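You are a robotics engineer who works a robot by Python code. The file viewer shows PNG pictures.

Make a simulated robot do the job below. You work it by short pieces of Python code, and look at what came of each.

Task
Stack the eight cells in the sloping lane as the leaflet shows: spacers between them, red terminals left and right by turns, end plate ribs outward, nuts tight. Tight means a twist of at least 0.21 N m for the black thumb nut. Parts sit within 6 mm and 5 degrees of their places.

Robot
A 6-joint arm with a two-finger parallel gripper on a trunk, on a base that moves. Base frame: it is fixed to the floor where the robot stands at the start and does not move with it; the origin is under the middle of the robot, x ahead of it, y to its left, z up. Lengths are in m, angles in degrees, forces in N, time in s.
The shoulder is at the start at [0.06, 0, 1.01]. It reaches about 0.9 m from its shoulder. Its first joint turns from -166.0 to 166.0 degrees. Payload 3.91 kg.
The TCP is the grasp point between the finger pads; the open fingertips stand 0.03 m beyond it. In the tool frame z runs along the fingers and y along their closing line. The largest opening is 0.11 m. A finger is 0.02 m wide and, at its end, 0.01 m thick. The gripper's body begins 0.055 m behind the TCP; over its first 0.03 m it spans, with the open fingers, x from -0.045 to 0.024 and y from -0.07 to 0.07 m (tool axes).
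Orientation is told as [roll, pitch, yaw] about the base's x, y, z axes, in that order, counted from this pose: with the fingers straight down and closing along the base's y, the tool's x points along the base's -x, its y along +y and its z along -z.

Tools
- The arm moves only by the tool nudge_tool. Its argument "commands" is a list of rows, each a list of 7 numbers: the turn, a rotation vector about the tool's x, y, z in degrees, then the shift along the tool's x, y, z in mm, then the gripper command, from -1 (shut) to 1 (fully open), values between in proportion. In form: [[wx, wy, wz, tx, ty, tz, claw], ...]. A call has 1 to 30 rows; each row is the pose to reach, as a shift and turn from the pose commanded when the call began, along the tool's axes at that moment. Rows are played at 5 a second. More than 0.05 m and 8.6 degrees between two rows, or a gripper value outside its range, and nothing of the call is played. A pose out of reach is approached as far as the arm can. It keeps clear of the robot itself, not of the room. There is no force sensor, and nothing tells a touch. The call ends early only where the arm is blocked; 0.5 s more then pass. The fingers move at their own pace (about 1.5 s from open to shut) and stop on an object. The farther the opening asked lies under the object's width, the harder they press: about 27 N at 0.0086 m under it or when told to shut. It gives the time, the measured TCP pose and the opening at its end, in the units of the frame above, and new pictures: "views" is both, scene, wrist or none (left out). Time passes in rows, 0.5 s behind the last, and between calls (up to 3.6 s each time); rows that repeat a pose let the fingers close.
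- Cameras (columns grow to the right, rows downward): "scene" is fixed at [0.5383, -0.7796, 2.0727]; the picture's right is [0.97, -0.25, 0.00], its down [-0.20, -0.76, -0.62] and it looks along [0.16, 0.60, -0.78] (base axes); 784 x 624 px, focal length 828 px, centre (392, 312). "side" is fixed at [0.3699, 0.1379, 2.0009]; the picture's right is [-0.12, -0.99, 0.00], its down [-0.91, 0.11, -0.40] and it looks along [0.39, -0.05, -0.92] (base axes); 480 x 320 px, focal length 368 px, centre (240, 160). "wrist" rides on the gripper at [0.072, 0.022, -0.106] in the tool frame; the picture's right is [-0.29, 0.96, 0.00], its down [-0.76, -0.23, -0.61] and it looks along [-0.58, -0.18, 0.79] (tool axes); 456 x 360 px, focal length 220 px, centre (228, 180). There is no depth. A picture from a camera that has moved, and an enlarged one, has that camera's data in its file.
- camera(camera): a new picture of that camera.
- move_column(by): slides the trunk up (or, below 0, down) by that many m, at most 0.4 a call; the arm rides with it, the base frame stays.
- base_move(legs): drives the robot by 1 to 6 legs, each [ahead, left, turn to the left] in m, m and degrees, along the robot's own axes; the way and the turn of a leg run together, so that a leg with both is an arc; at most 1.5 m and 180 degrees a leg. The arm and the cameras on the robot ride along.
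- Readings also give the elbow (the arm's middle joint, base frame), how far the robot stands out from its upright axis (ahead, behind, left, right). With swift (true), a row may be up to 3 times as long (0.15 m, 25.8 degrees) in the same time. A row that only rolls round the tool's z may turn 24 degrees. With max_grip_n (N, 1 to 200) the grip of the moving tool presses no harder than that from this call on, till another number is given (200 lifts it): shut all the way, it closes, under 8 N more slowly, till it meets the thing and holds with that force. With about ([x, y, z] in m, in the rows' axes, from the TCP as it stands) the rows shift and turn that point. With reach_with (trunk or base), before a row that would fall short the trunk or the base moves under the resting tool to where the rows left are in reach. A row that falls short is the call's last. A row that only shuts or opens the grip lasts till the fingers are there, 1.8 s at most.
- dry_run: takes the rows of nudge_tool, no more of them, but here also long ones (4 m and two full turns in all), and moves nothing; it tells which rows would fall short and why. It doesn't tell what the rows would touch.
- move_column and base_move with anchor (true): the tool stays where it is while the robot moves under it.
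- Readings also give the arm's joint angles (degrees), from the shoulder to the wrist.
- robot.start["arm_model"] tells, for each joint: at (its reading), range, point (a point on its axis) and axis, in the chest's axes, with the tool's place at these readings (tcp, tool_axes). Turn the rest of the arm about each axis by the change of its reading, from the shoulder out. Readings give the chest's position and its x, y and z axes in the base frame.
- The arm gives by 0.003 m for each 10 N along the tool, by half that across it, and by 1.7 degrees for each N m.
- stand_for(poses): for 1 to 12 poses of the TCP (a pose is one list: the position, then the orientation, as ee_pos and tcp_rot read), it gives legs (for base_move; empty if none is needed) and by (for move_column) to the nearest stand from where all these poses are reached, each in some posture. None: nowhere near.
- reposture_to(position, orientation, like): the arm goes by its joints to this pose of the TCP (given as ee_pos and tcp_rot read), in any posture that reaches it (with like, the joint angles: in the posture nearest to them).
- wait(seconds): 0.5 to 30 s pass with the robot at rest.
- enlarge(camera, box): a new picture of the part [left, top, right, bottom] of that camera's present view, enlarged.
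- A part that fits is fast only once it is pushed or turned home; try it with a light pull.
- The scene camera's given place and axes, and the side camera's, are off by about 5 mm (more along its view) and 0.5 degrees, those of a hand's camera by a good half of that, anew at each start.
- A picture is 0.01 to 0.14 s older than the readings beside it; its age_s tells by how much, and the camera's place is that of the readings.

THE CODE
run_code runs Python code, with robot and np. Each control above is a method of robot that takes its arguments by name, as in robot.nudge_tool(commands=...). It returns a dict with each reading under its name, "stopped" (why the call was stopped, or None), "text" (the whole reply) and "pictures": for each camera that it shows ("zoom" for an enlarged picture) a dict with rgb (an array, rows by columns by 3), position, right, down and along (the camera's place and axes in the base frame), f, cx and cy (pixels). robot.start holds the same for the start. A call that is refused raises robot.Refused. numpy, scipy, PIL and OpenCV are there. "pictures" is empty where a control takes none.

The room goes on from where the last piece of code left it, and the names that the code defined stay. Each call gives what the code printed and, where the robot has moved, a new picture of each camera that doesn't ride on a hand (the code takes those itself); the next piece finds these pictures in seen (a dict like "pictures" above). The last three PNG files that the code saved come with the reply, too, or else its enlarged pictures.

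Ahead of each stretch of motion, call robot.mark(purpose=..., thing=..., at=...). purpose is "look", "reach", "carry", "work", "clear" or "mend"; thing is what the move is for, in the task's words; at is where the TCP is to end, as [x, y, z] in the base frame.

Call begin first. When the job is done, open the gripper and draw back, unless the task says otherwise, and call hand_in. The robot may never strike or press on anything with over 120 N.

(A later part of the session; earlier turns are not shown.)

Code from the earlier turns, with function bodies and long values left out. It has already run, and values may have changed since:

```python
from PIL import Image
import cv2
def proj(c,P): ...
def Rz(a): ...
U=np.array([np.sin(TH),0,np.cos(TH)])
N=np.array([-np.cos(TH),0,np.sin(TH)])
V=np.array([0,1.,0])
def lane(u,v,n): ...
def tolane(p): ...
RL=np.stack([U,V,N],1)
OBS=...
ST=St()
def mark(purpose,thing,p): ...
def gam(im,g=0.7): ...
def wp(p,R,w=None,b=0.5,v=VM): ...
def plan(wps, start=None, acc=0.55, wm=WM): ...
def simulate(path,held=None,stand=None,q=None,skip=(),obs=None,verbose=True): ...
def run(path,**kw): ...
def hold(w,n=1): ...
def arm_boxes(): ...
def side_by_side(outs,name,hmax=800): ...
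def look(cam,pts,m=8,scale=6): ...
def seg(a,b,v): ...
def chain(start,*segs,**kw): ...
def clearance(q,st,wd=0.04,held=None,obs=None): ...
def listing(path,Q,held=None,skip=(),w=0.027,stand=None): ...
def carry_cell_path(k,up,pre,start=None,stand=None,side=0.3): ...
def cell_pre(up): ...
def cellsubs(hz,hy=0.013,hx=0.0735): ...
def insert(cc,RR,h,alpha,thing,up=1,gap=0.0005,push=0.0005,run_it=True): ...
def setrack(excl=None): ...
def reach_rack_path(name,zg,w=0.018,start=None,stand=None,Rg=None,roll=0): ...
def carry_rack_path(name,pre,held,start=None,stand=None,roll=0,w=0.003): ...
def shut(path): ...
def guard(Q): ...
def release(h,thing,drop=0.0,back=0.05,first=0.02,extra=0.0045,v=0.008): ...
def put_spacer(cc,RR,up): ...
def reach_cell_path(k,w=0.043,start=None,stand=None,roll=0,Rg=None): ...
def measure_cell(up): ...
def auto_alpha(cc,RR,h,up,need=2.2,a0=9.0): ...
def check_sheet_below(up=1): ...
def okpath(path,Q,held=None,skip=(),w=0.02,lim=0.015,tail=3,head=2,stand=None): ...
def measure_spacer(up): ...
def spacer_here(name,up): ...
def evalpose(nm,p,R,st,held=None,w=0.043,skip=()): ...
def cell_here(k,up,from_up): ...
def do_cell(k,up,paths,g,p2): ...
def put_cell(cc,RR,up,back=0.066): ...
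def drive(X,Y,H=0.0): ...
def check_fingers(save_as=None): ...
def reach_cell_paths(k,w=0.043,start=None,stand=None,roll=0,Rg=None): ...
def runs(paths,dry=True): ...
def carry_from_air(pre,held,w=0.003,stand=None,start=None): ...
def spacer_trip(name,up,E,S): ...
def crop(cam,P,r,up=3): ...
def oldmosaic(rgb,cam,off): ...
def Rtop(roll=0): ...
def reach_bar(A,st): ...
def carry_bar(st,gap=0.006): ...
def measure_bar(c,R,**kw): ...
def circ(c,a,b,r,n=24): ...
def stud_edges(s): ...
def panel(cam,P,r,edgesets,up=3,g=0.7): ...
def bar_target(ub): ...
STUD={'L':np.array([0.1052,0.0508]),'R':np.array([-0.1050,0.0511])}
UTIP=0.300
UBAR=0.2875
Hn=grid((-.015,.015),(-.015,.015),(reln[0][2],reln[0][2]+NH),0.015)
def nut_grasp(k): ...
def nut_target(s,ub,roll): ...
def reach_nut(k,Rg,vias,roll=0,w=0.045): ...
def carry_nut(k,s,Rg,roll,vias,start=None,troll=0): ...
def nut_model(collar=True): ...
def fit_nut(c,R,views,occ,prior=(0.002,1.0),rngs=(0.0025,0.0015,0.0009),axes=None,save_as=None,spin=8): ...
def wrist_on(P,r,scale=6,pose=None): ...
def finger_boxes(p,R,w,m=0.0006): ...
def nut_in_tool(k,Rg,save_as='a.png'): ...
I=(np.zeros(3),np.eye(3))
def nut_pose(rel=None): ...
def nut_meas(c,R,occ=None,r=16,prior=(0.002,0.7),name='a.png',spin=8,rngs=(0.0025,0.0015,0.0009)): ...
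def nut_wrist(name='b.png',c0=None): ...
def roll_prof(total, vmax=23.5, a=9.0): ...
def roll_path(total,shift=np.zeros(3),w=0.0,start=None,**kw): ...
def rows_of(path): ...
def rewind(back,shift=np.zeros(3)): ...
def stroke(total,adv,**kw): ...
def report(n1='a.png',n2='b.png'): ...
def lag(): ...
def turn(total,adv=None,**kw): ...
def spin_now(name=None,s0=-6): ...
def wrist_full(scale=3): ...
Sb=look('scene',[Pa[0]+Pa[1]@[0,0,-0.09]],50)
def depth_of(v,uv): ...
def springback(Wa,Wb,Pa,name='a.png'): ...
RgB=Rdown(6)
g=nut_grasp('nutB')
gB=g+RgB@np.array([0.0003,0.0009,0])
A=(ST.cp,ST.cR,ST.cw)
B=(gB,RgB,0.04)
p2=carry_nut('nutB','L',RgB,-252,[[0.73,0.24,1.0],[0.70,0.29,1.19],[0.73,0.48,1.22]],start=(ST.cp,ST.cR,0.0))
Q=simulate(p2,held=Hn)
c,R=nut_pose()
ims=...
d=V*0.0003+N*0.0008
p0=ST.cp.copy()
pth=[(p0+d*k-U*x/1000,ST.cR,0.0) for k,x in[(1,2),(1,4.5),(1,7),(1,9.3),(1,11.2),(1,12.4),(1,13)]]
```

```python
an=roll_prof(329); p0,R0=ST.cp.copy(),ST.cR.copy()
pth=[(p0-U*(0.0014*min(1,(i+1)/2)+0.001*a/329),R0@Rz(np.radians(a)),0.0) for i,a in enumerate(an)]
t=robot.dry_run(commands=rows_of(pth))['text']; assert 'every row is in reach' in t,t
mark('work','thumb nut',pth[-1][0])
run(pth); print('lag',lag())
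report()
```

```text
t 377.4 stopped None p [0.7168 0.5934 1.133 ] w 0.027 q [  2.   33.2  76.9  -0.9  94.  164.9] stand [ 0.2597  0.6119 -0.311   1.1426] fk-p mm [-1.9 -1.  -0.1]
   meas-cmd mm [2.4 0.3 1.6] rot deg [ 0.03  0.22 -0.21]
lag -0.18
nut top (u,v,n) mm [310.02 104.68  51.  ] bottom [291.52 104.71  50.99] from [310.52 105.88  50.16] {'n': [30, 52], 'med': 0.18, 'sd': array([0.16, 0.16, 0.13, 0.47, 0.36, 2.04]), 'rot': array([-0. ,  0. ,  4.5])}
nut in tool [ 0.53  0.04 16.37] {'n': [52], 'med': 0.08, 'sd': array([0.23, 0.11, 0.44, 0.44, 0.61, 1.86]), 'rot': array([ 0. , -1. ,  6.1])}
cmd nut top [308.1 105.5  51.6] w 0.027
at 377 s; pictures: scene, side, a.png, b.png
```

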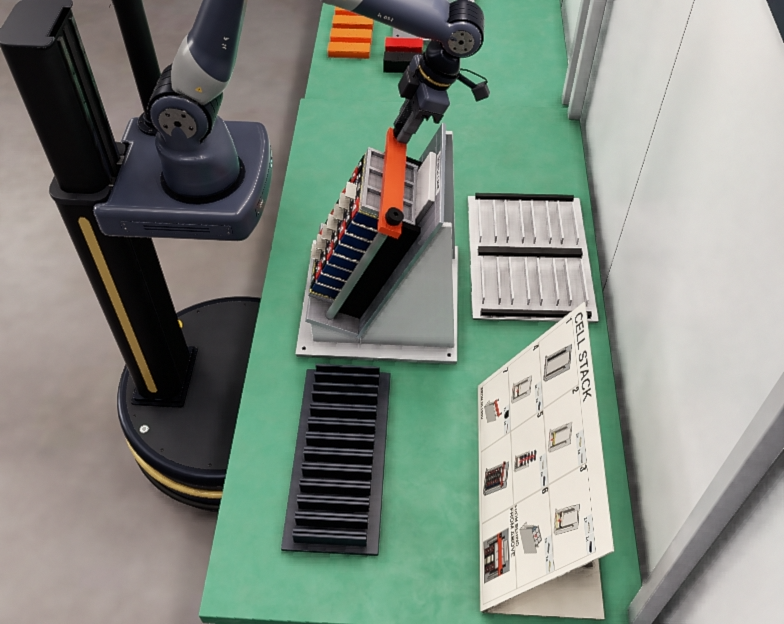

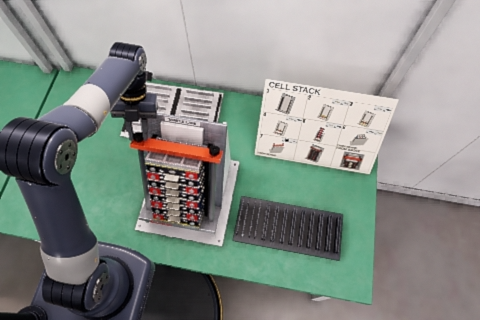

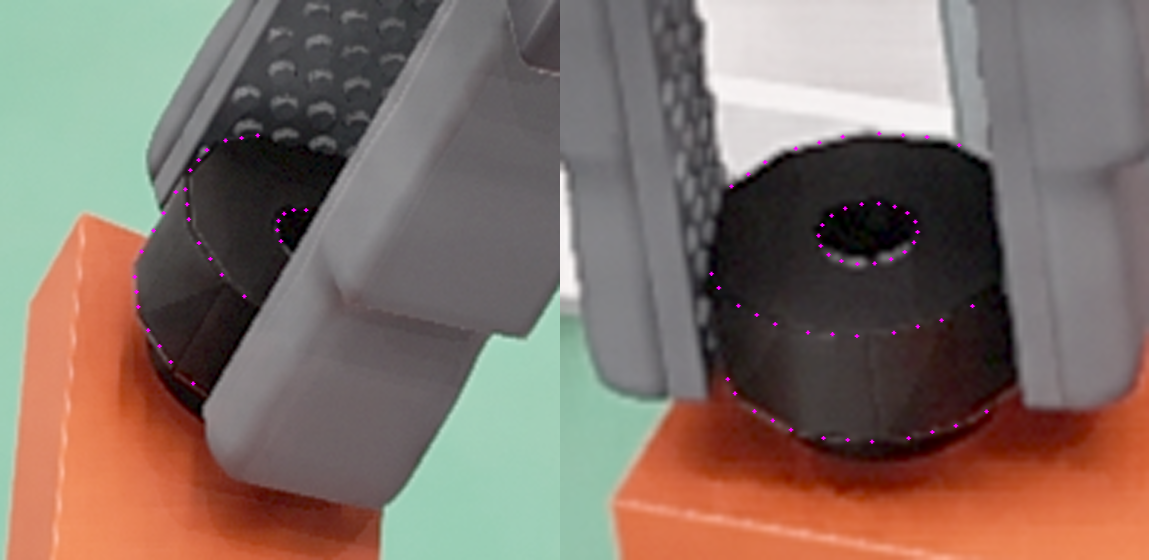

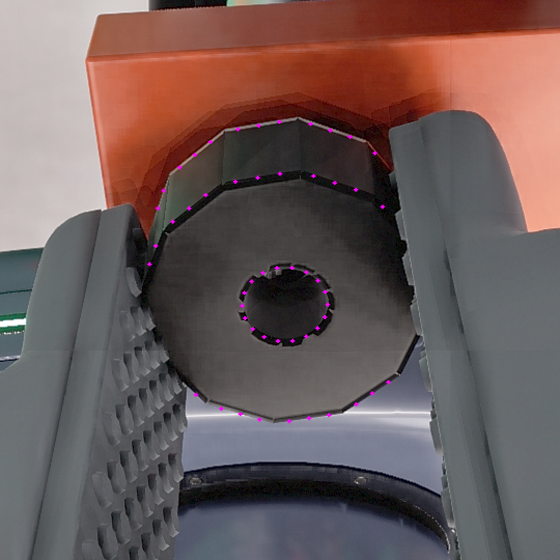

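```python
mark('work','thumb nut',ST.cp-U*0.0016)
rewind(330,U*0.0007-N*0.0002-V*0.0002)
cc,*_=report(None,None)
assert tolane(cc)[0]>0.3088
stroke(330,0.00115); print('lag',lag())
cc,*_=report(None,None)
assert lag()<0.4
rewind(330)
stroke(330,0.00115); print('lag',lag())
report()
```

```text
t 381.4 stopped None p [0.7167 0.5936 1.1325] w 0.0388 q [   2.    33.1   77.    -0.9   93.8 -165.4] stand [ 0.2598  0.6121 -0.311   1.1426] fk-p mm [-1.5 -1.   0.4]
   meas-cmd mm [1.7 0.7 0.5] rot deg [0.17 0.22 0.26]
nut top (u,v,n) mm [310.27 104.36  51.19] bottom [291.77 104.36  51.23] from [310.   106.02  50.1 ] {'n': [33, 58], 'med': 0.16, 'sd': array([0.12, 0.14, 0.09, 0.48, 0.4 , 1.34]), 'rot': array([-0.1, -0.1,  3.5])}
nut in tool [ 0.06  0.34 16.55] {'n': [80], 'med': 0.13, 'sd': array([0.2 , 0.1 , 0.38, 0.64, 0.69, 1.38]), 'rot': array([-2.2,  1.6,  3.7])}
cmd nut top [308.8 105.3  51.4] w 0.0388
 t 385.7 stopped None p [0.7162 0.5918 1.1316] w 0.0285 q [  2.   33.3  77.   -1.   93.9 164.9] stand [ 0.2594  0.6119 -0.311   1.1426] fk-p mm [-1.8  0.3  0. ]
   meas-cmd mm [ 1.7 -1.1  0.7] rot deg [-0.1   0.39 -0.07]
lag -0.11
nut top (u,v,n) mm [308.6  105.34  50.79] bottom [290.1  104.92  50.85] from [308.99 104.16  50.2 ] {'n': [29, 55], 'med': 0.23, 'sd': array([0.19, 0.24, 0.14, 0.88, 0.41, 2.17]), 'rot': array([-1.2, -0.3,  3.6])}
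nut in tool [ 0.43  0.01 16.23] {'n': [58], 'med': 0.07, 'sd': array([0.22, 0.1 , 0.42, 0.47, 0.51, 1.66]), 'rot': array([-0.2,  2. ,  5.9])}
cmd nut top [307.65 105.3   51.4 ] w 0.0285
 t 389.8 stopped None p [0.7153 0.5927 1.1308] w 0.0383 q [   2.    33.2   77.1   -0.8   93.7 -165. ] stand [ 0.2598  0.6121 -0.311   1.1426] fk-p mm [-0.3  0.2  0.8]
   meas-cmd mm [ 0.8 -0.2 -0.1] rot deg [ 0.02  0.05 -0.2 ]
 t 393.8 stopped None p [0.7157 0.5924 1.1306] w 0.0288 q [  2.   33.1  77.4  -0.9  93.4 165.1] stand [ 0.2597  0.6119 -0.311   1.1426] fk-p mm [-1.5  0.1  0.1]
   meas-cmd mm [ 1.7 -0.5  0.7] rot deg [-0.12  0.07 -0.14]
lag -0.17
nut top (u,v,n) mm [307.56 104.74  51.01] bottom [289.06 104.82  50.93] from [307.86 104.83  50.19] {'n': [30, 54], 'med': 0.18, 'sd': array([0.15, 0.16, 0.12, 0.5 , 0.34, 1.95]), 'rot': array([0.3, 0.2, 4.8])}
nut in tool [ 0.97  0.29 15.39] {'n': [61], 'med': 0.06, 'sd': array([0.2 , 0.09, 0.4 , 0.4 , 0.47, 1.38]), 'rot': array([ 0. , -0.5,  7.3])}
cmd nut top [306.5 105.3  51.4] w 0.0288
at 394 s; pictures: scene, side, a.png, b.png
```

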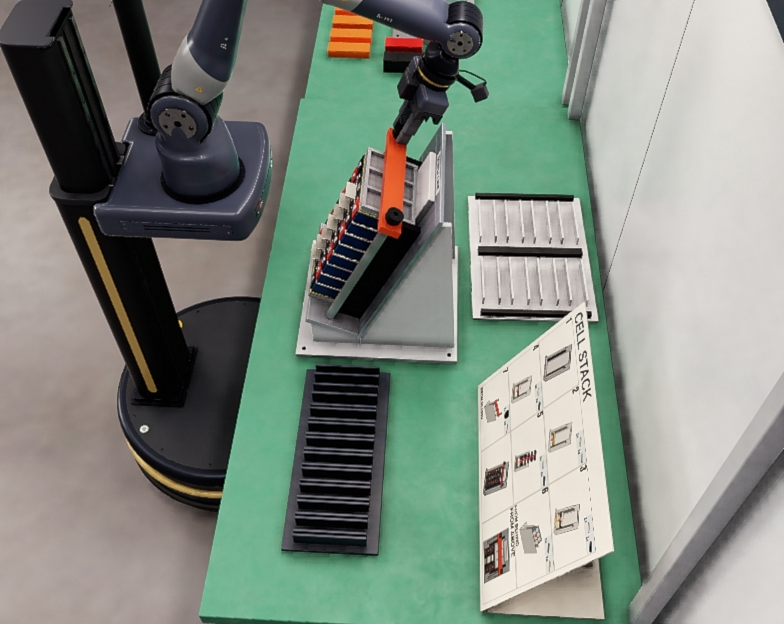

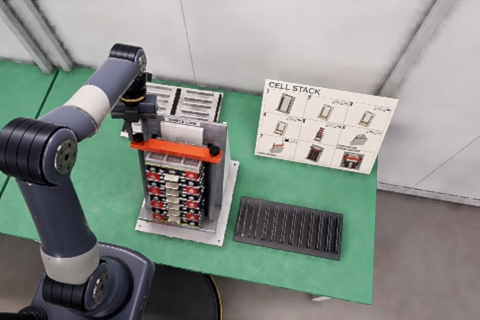

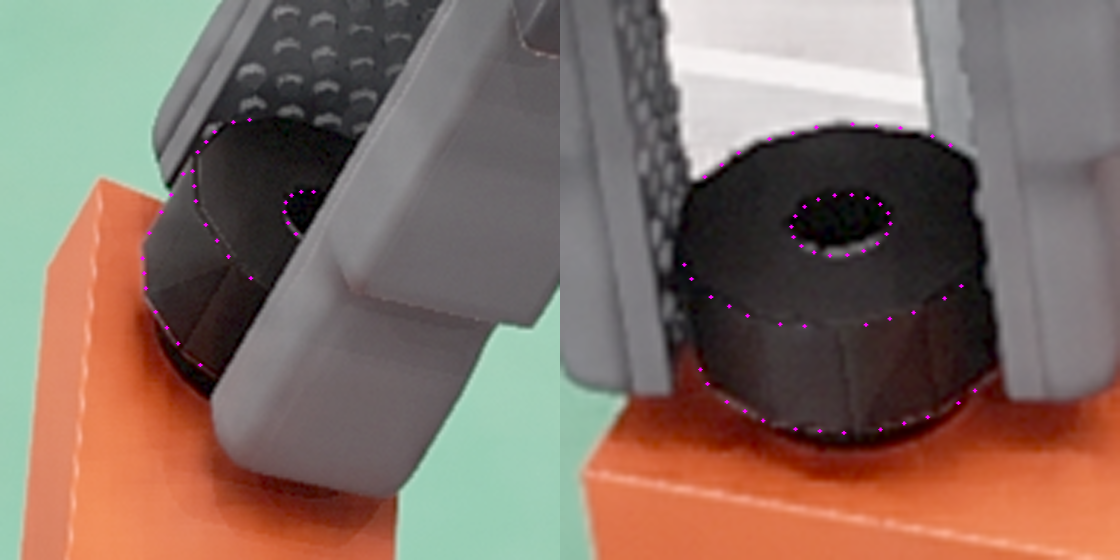

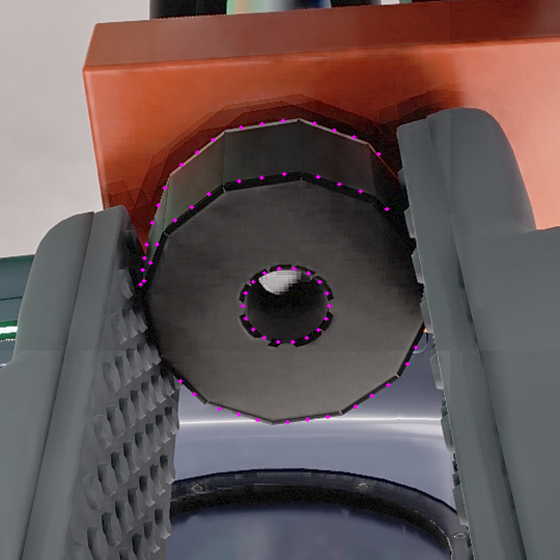

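```python
mark('work','thumb nut',ST.cp-U*0.0013)
rewind(330)
stroke(330,0.001); print('lag',lag(),'q6',ST.q[5])
report(None,None)
assert lag()<0.3
rewind(330); print('lag open',lag(),'q6',ST.q[5])
stroke(135,0.0003,vmax=18); q6c=-30.1; s=spin_now(s0=6); WV=[s[2]]; print('lag',lag(),'q6 lag',round(q6c-ST.q[5],2),'spin',s[:2])
report()
```

```text
t 397.9 stopped None p [0.7158 0.5928 1.131 ] w 0.0384 q [   2.    33.1   77.3   -0.8   93.5 -165.1] stand [ 0.2598  0.6121 -0.311   1.1426] fk-p mm [-1.3  0.2  0.3]
   meas-cmd mm [ 1.8 -0.1  1.1] rot deg [ 0.02  0.05 -0.2 ]
 t 401.9 stopped None p [0.7154 0.5916 1.1295] w 0.027 q [  2.1  33.2  77.5  -0.9  93.4 164.8] stand [ 0.2596  0.6119 -0.311   1.1426] fk-p mm [-2.1  0.1  0.2]
   meas-cmd mm [ 1.8 -1.3  0.5] rot deg [ 0.06  0.12 -0.01]
lag 0.01 q6 164.8
nut top (u,v,n) mm [306.54 104.82  51.02] bottom [288.04 104.88  51.15] from [306.74 104.04  49.99] {'n': [30, 52], 'med': 0.22, 'sd': array([0.18, 0.19, 0.15, 0.56, 0.43, 2.31]), 'rot': array([ 0.2, -0.5,  6.8])}
nut in tool [ 0.88  0.12 15.73] {'n': [54], 'med': 0.08, 'sd': array([0.24, 0.11, 0.45, 0.44, 0.57, 1.7 ]), 'rot': array([ 0.1, -0.8,  6.3])}
cmd nut top [305.5 105.3  51.4] w 0.027
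 t 406.0 stopped None p [0.7141 0.593  1.129 ] w 0.0388 q [   1.9   33.2   77.5   -1.    93.3 -165.2] stand [ 0.2598  0.6121 -0.311   1.1426] fk-p mm [-0.2 -0.   0.5]
   meas-cmd mm [0.5 0.1 0. ] rot deg [-0.04  0.18  0.24]
lag open 0.2 q6 -165.2
 t 408.7 stopped None p [0.7145 0.5928 1.1288] w 0.0268 q [  2.   33.2  77.6  -0.9  93.2 -30.3] stand [ 0.26    0.6119 -0.311   1.1425] fk-p mm [-0.7 -0.3  0.1]
   meas-cmd mm [ 1.  -0.1  0.1] rot deg [ 0.15 -0.03  0.17]
lag 0.21 q6 lag 0.2 spin (np.float64(0.4), 0.09)
nut top (u,v,n) mm [306.35 104.57  51.21] bottom [287.85 104.71  51.3 ] from [305.74 105.23  50.48] {'n': [39, 54], 'med': 0.21, 'sd': array([0.17, 0.18, 0.14, 0.58, 0.3 , 2.06]), 'rot': array([-0.6,  0.2, -6.6])}
nut in tool [ 1.51 -0.   16.6 ] {'n': [56], 'med': 0.05, 'sd': array([0.2 , 0.09, 0.38, 0.47, 0.52, 1.53]), 'rot': array([-0.2, -0.4, -6.9])}
cmd nut top [305.2 105.3  51.4] w 0.0268
at 409 s; pictures: scene, side, a.png, b.png
```

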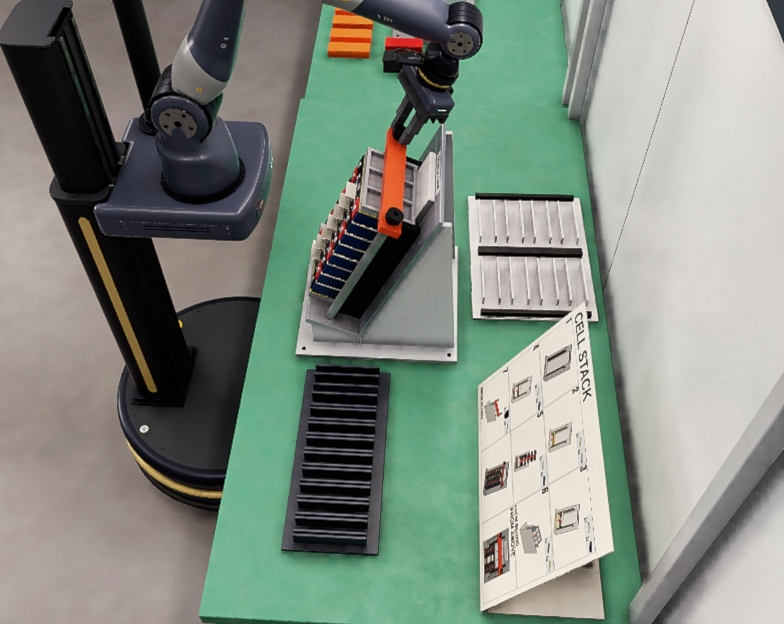

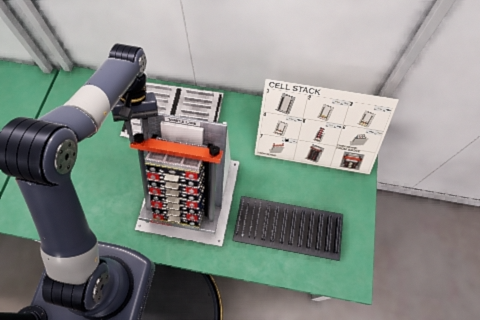

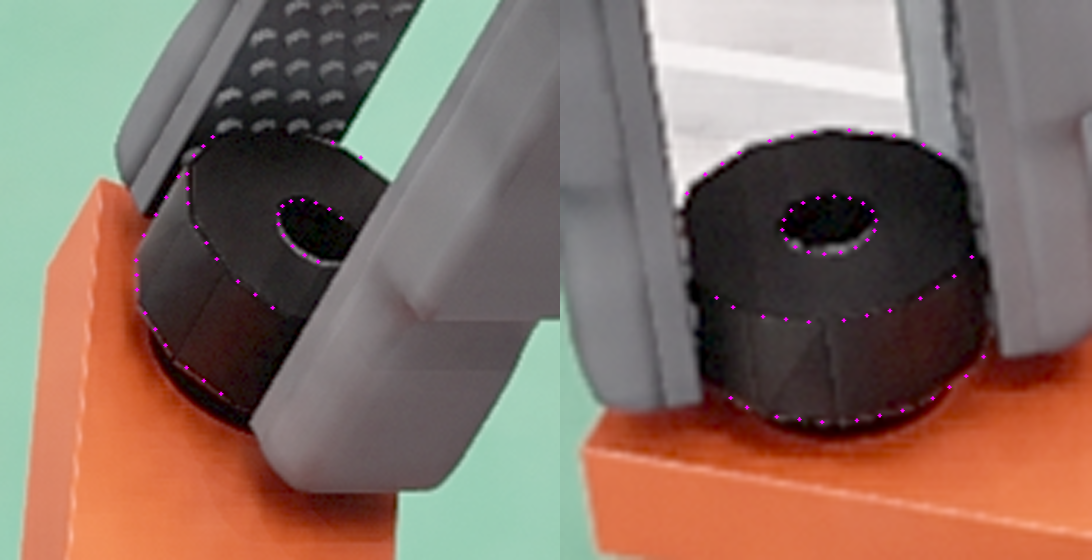

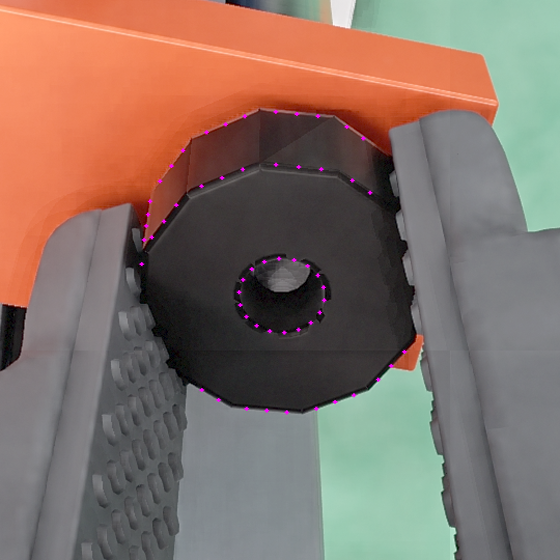

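```python
mark('work','thumb nut',ST.cp)
for k in range(5):
    turn(25,adv=0,vmax=10,a=7); q6c+=25; s=spin_now(s0=-7); WV.append(s[2]); print('   spin',s[:2],'q6 lag',round(q6c-ST.q[5],2))
    if (lag()+q6c-ST.q[5])/2>0.5 or abs(s[0]+7)>3.5: break
side_by_side([gam(v['rgb'],0.55) for v in WV[-3:]],'c.png',560)
report()
```

```text
t 409.9 stopped None p [0.7153 0.5925 1.1301] w 0.0268 q [ 2.  33.2 77.6 -0.9 93.2 -5.4] stand [ 0.26    0.6119 -0.311   1.1426] fk-p mm [-1.5 -0.1 -1.1]
   meas-cmd mm [ 1.9 -0.4  1.4] rot deg [ 0.15 -0.01  0.25]
lag 0.29 q6 -5.4 w 0.0268
   spin (np.float64(-7.1), 0.06) q6 lag 0.3
 t 411.1 stopped None p [0.7152 0.5921 1.1301] w 0.0271 q [ 2.  33.2 77.5 -1.  93.2 19.1] stand [ 0.26    0.6119 -0.311   1.1426] fk-p mm [-0.9  0.  -0.7]
   meas-cmd mm [ 1.8 -0.8  1.4] rot deg [0.33 0.17 0.56]
lag 0.64 q6 19.1 w 0.0271
   spin (np.float64(-7.2), 0.05) q6 lag 0.8
nut top (u,v,n) mm [306.19 104.88  51.02] bottom [287.69 104.89  51.07] from [307.23 104.52  50.39] {'n': [32, 39], 'med': 0.17, 'sd': array([0.17, 0.13, 0.1 , 0.59, 0.47, 1.2 ]), 'rot': array([ 0.1,  0.2, -4.7])}
nut in tool [ 1.29 -0.08 16.76] {'n': [57], 'med': 0.09, 'sd': array([0.22, 0.11, 0.41, 0.49, 0.63, 1.75]), 'rot': array([-0.1,  0.4, -6.9])}
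cmd nut top [305.2 105.3  51.4] w 0.0271
at 411 s; pictures: scene, side, c.png, a.png, b.png
```

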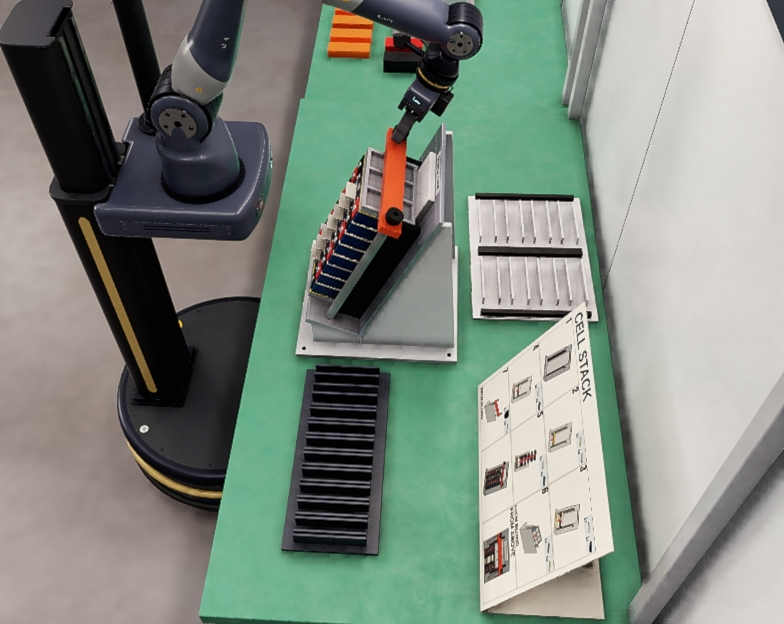

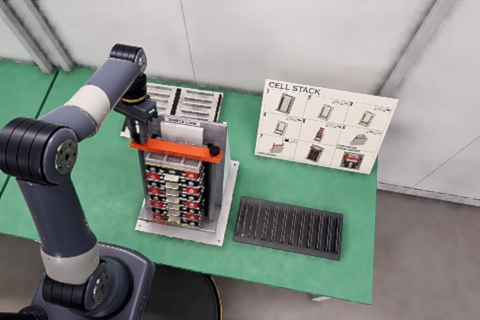

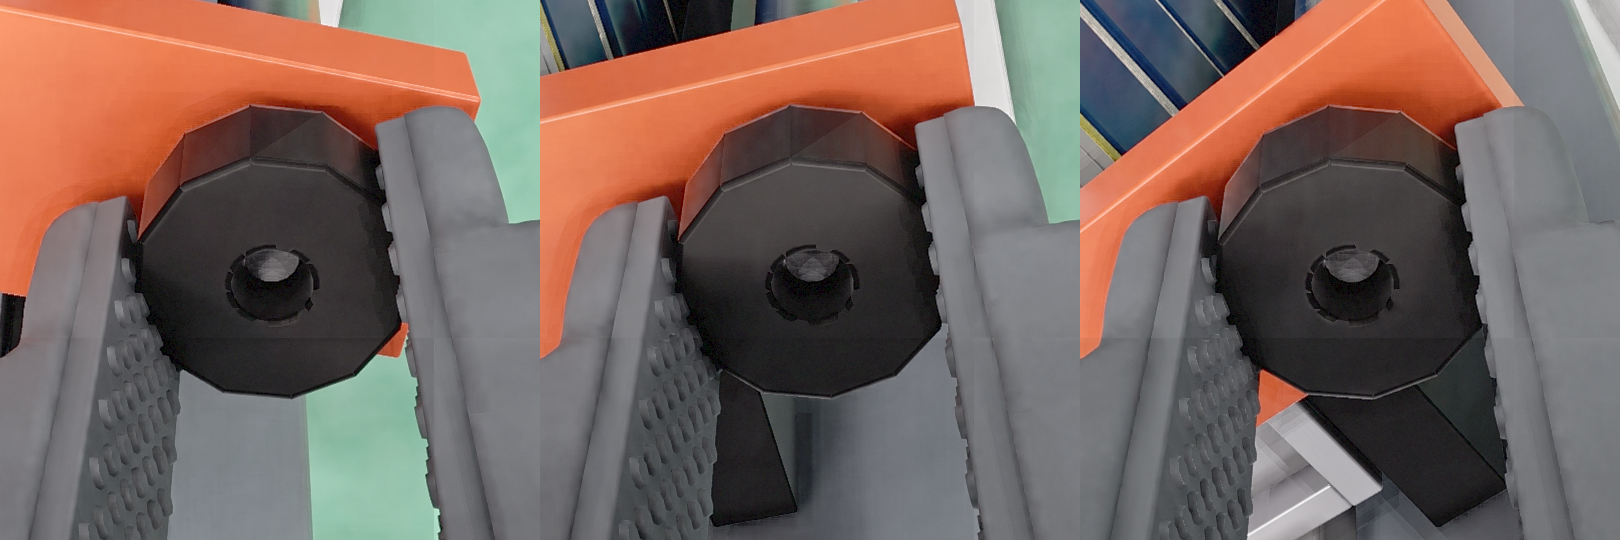

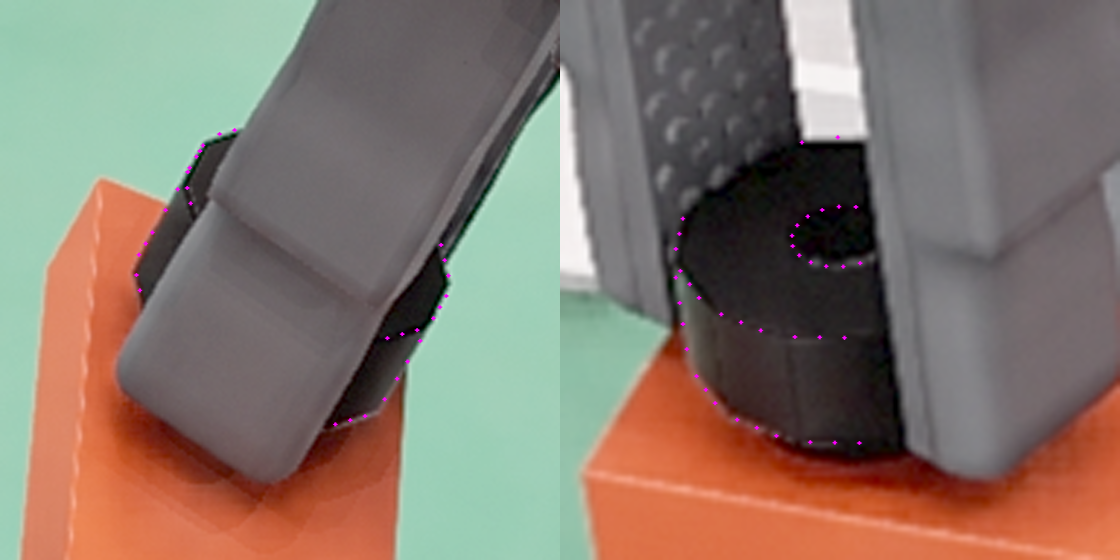

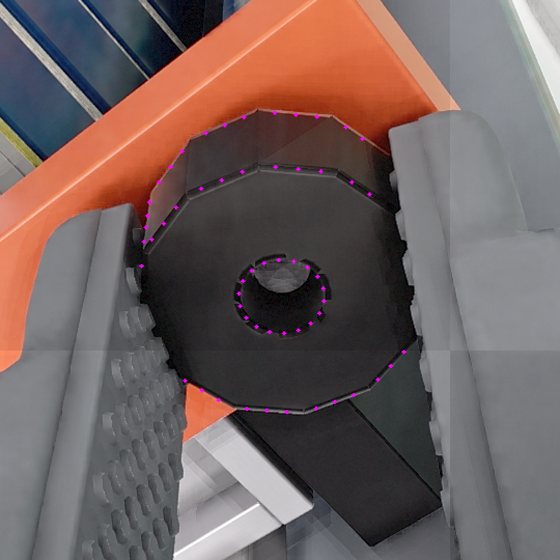

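```python
Wa=wrist_full(); Pa=(ST.p.copy(),ST.R.copy(),ST.w); q0=ST.q[5]
mark('clear','thumb nut',ST.cp)
run(hold(0.05)); print('lag open',lag(),'q6 change',ST.q[5]-q0)
Wb=wrist_full()
springback(Wa,Wb,Pa)
```

```text
t 411.8 stopped None p [0.715  0.5929 1.1301] w 0.0498 q [ 2.1 33.2 77.5 -0.8 93.2 19.7] stand [ 0.2598  0.6122 -0.3055  1.1426] fk-p mm [-0.8 -0.5 -0.7]
   meas-cmd mm [1.5 0.1 1.4] rot deg [ 0.25 -0.01  0.06]
lag open 0.15 q6 change 0.5999999999999979
n 130 median px 0.24 shift mm [0.57 0.57 0.04] turn deg [-0.193  0.114  0.87 ] => twist N m 0.51
at 412 s; pictures: scene, side, a.png
```

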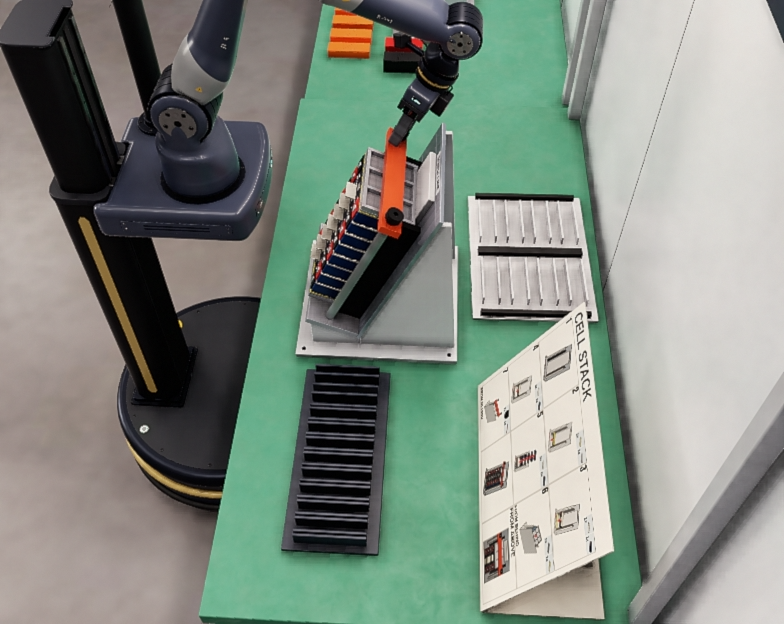

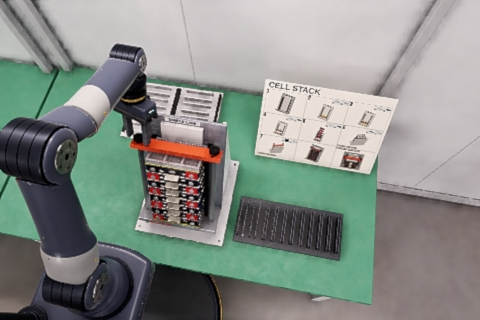

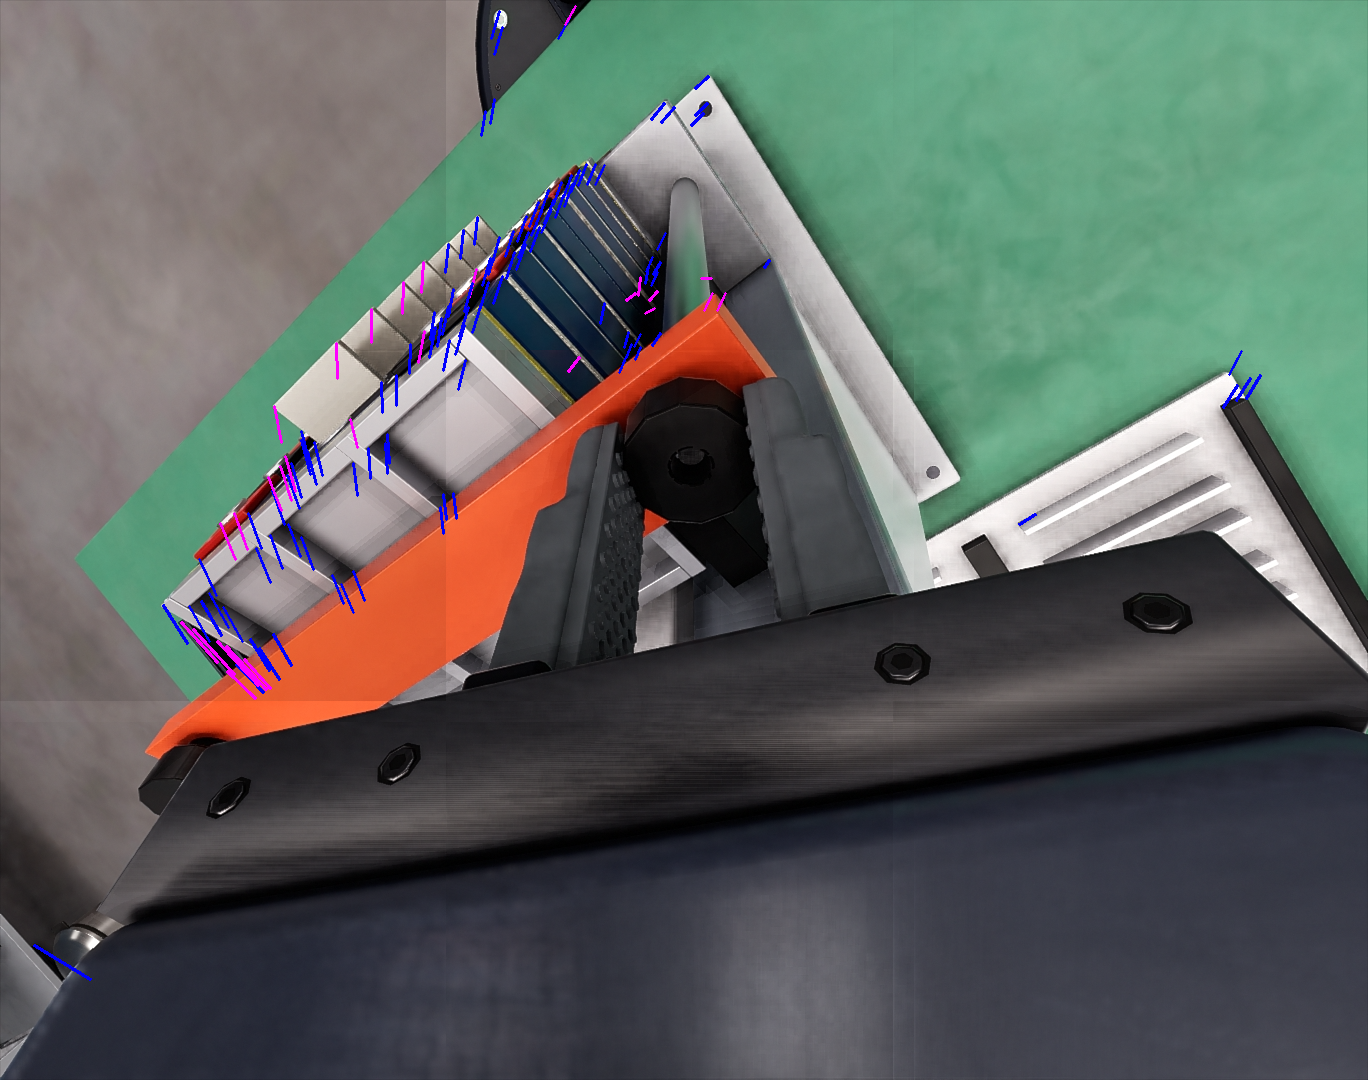

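```python
mark('work','thumb nut',ST.cp)
Wn0=wrist_on(np.array([0,0,.021]),45,pose=I)
run(hold(0.0)+roll_path(17,vmax=7,a=5)); q6c+=17
s=spin_now(s0=-7); print('lag',lag(),'q6 lag',round(q6c-ST.q[5],2),'spin',s[:2],'w',ST.w)
side_by_side([gam(WV[-1]['rgb'],0.55),gam(Wn0['rgb'],0.55),gam(s[2]['rgb'],0.55)],'c.png',560)
```

```text
t 413.4 stopped None p [0.7149 0.5926 1.1275] w 0.0271 q [ 2.1 33.2 77.5 -0.9 93.4 36. ] stand [ 0.2596  0.6119 -0.311   1.1425] fk-p mm [-1.6 -0.8  2.1]
   meas-cmd mm [ 1.4 -0.3 -1.2] rot deg [0.5  0.11 0.64]
lag 0.79 q6 lag 0.9 spin (np.float64(-7.7), 0.06) w 0.0271
at 413 s; pictures: scene, side, c.png
```

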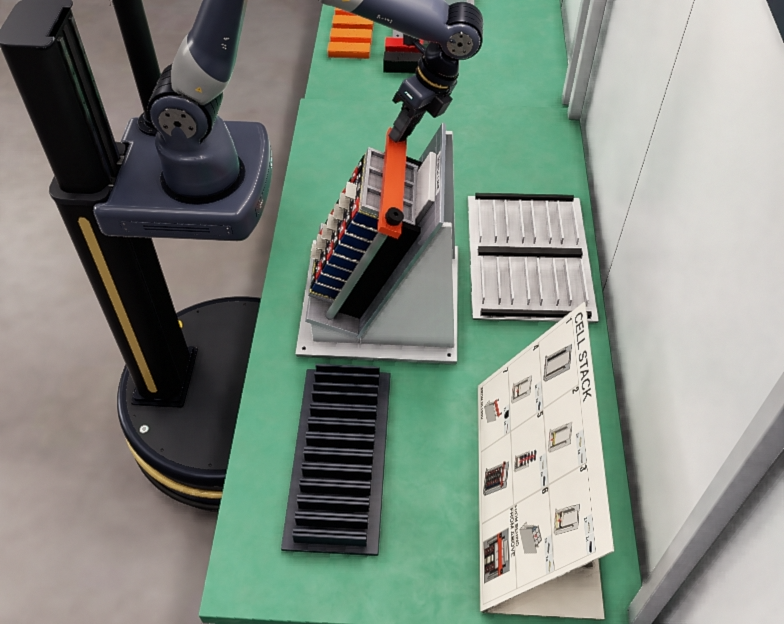

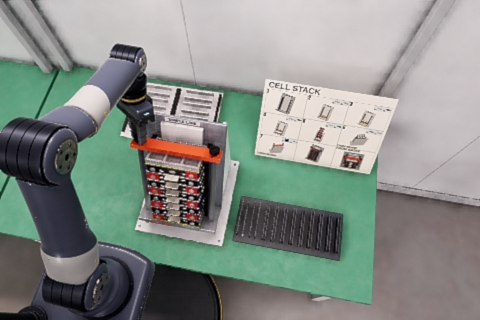

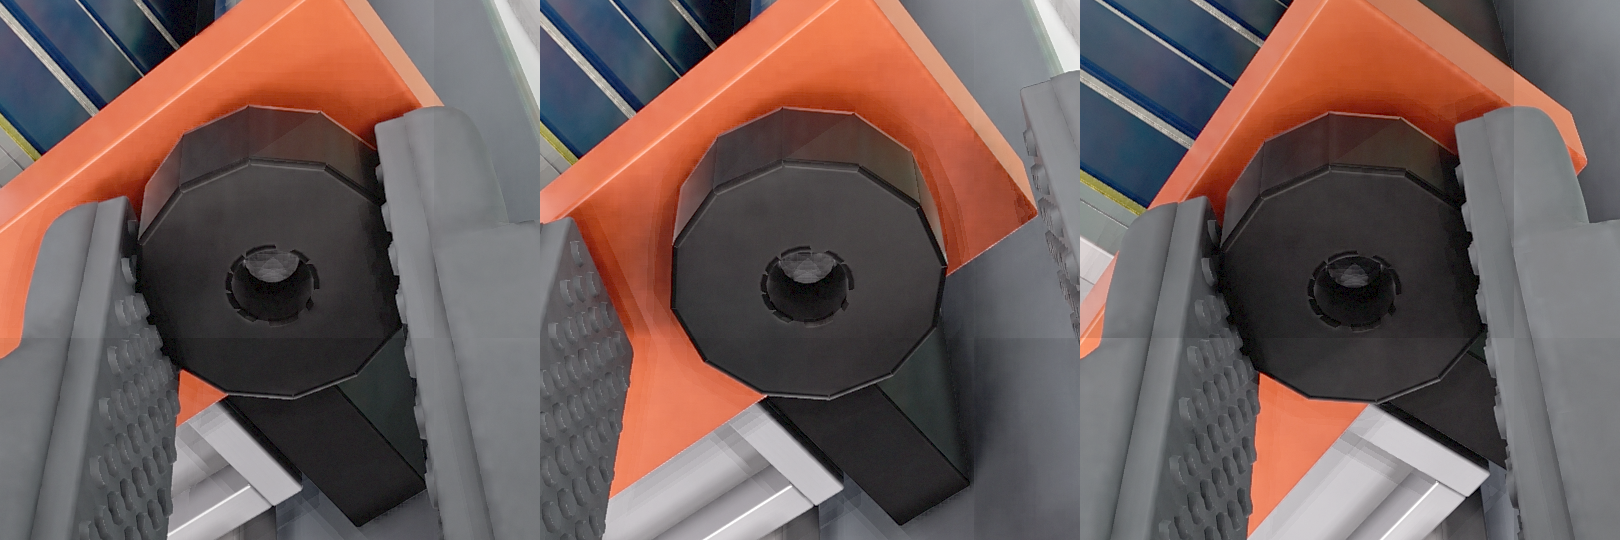

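```python
Wa=wrist_full(); Pa=(ST.p.copy(),ST.R.copy(),ST.w); q0=ST.q[5]
mark('clear','thumb nut',ST.cp)
run(hold(0.05)); print('lag open',lag(),'q6 change',ST.q[5]-q0)
Wb=wrist_full()
springback(Wa,Wb,Pa,name=None)
OBS['nutL']=(lane(0.297,*STUD['L']),RL,np.array([0.0095,0.015,0.015]))
pe=ST.cp+U*0.085+V*0.07+N*0.07
p3=plan([wp(ST.cp+U*0.05,ST.cR,0.06,b=0.5,v=0.03),wp(pe,ST.cR,0.08)])
Q=simulate(p3); listing(p3,Q,w=0.06); print(robot.dry_run(commands=rows_of(p3))['text'])
```

```text
t 414.5 stopped None p [0.7151 0.5923 1.13  ] w 0.0499 q [ 2.1 33.3 77.3 -0.9 93.4 37.1] stand [ 0.2598  0.6121 -0.311   1.1426] fk-p mm [-0.4 -0.4 -0.2]
   meas-cmd mm [ 1.6 -0.5  1.3] rot deg [-0.19  0.19 -0.37]
lag open -0.41 q6 change 1.1000000000000014
n 109 median px 0.3 shift mm [-0.47  0.31 -0.59] turn deg [ 0.001 -0.061  2.018] => twist N m 1.19
5 rows; q min [-7. 24. 70. -1. 96. 37.] max [  2.  33.  75.   3. 108.  46.] step [3. 4. 5. 1. 5. 4.] end [ -7.  24.  72.   3. 108.  46.]
  clear {'fing': (0.007, 'nutL', 0)}
[0.721 0.593 1.145] [ 2. 33. 75. -1. 96. 37.] ('fing', (0.01, 'nutL'))
[0.728 0.598 1.175] [  1.  33.  70.  -1. 101.  37.] ('fing', (0.035, 'nutL'))
[0.71  0.626 1.203] [ -2.  29.  71.   1. 104.  41.] ('fing', (0.06, 'nutL'))
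[0.692 0.652 1.226] [ -5.  25.  72.   2. 107.  44.] ('fing', (0.087, 'nutL'))
[0.684 0.663 1.235] [ -7.  24.  72.   3. 108.  46.] ('fing', (0.1, 'nutL'))
every row is in reach
at 415 s; pictures: scene, side, 1177_zoom.png, 1178_zoom.png, 1179_zoom.png
```

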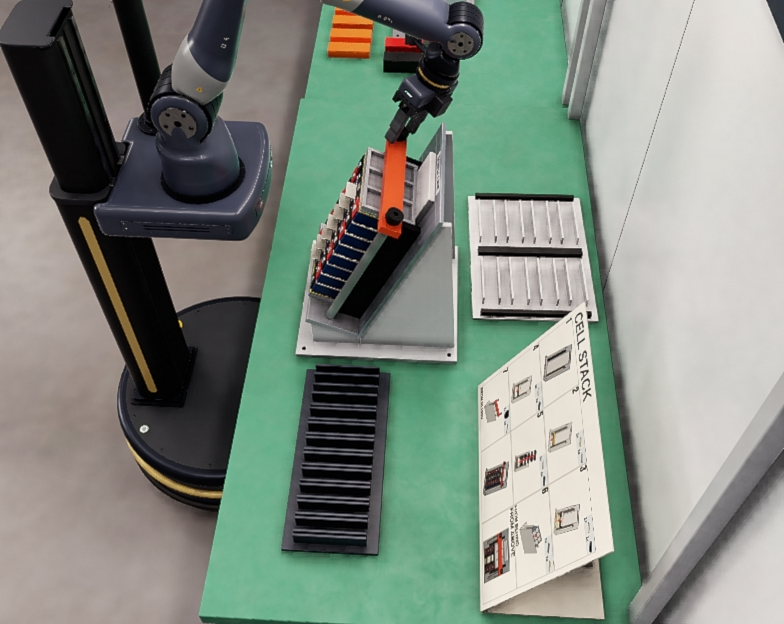

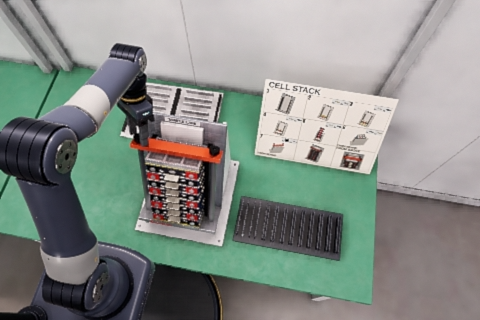

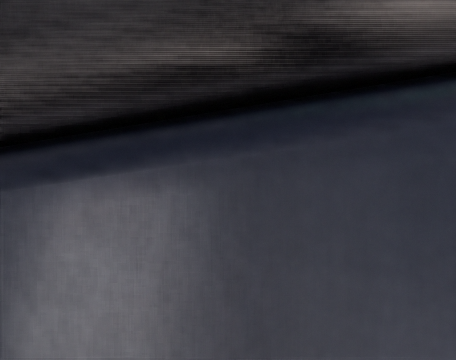

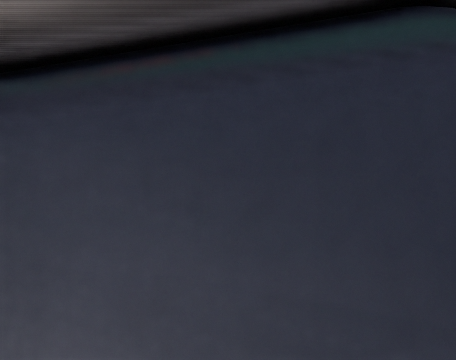

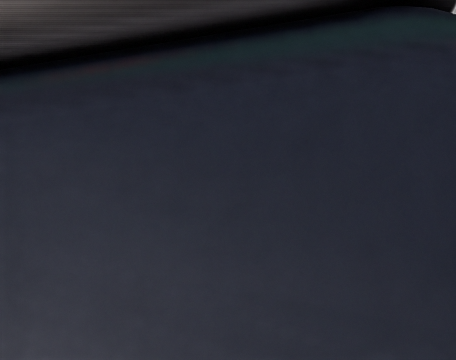

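```python
guard(Q)
SL0=look('scene',[lane(0.3,*STUD['L'])],16)
mark('clear','thumb nut',p3[-1][0])
run(p3)
pts=[lane(u,v,n) for u in(-0.01,0.31) for v in(-0.13,0.13) for n in(0,0.13)]
v1=look('scene',pts,10,scale=4); v2=look('side',pts,8,scale=6)
side_by_side([gam(v1['rgb'],0.75),gam(v2['rgb'],0.75)],'a.png',900)
occ=finger_boxes(ST.p,ST.R,ST.w)+arm_boxes()
for s,nm in(('R',None),('L',None)):
    c,R=nut_target(s,UBAR,0); nut_meas(c,R,occ=occ,name=nm,spin=15)
# has the right nut crept since it was let go?
c=lane(0.3,*STUD['R']); Sn=look('scene',[Pa[0]*0+c],16)
def crop(v,c,r=85):
    a=proj(v,c); return cv2.getRectSubPix(v['rgb'],(2*r,2*r),(float(a[0]),float(a[1])))
side_by_side([gam(crop(Sb,c),0.5),gam(crop(Sn,c),0.5)],'b.png',600)
Wf=wrist_full(); Image.fromarray(gam(Wf['rgb'],0.8)).save('c.png')
```

```text
t 416.0 stopped None p [0.685 0.664 1.235] w 0.0805 q [ -6.8  23.7  72.3   2.7 107.7  46. ] stand [ 0.2596  0.6123 -0.311   1.1426] fk-p mm [-1.3 -1.3  0.5]
   meas-cmd mm [0.7 1.1 0.1] rot deg [-0.11 -0.15 -0.26]
nut top (u,v,n) mm [ 305.78 -105.15   51.26] bottom [ 287.28 -105.51   51.44] from [ 306.  -105.    51.1] {'n': [80, 80], 'med': 0.17, 'sd': array([0.1 , 0.09, 0.09, 0.38, 0.4 , 1.49]), 'rot': array([ 0.7, -1.1,  1.4])}
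nut top (u,v,n) mm [306.19 104.8   51.1 ] bottom [287.69 104.48  51.16] from [306.  105.2  50.8] {'n': [80, 80], 'med': 0.16, 'sd': array([0.1 , 0.1 , 0.09, 0.37, 0.34, 1.11]), 'rot': array([ 0.3, -1. ,  3.7])}
at 416 s; pictures: scene, side, a.png, b.png, c.png
```

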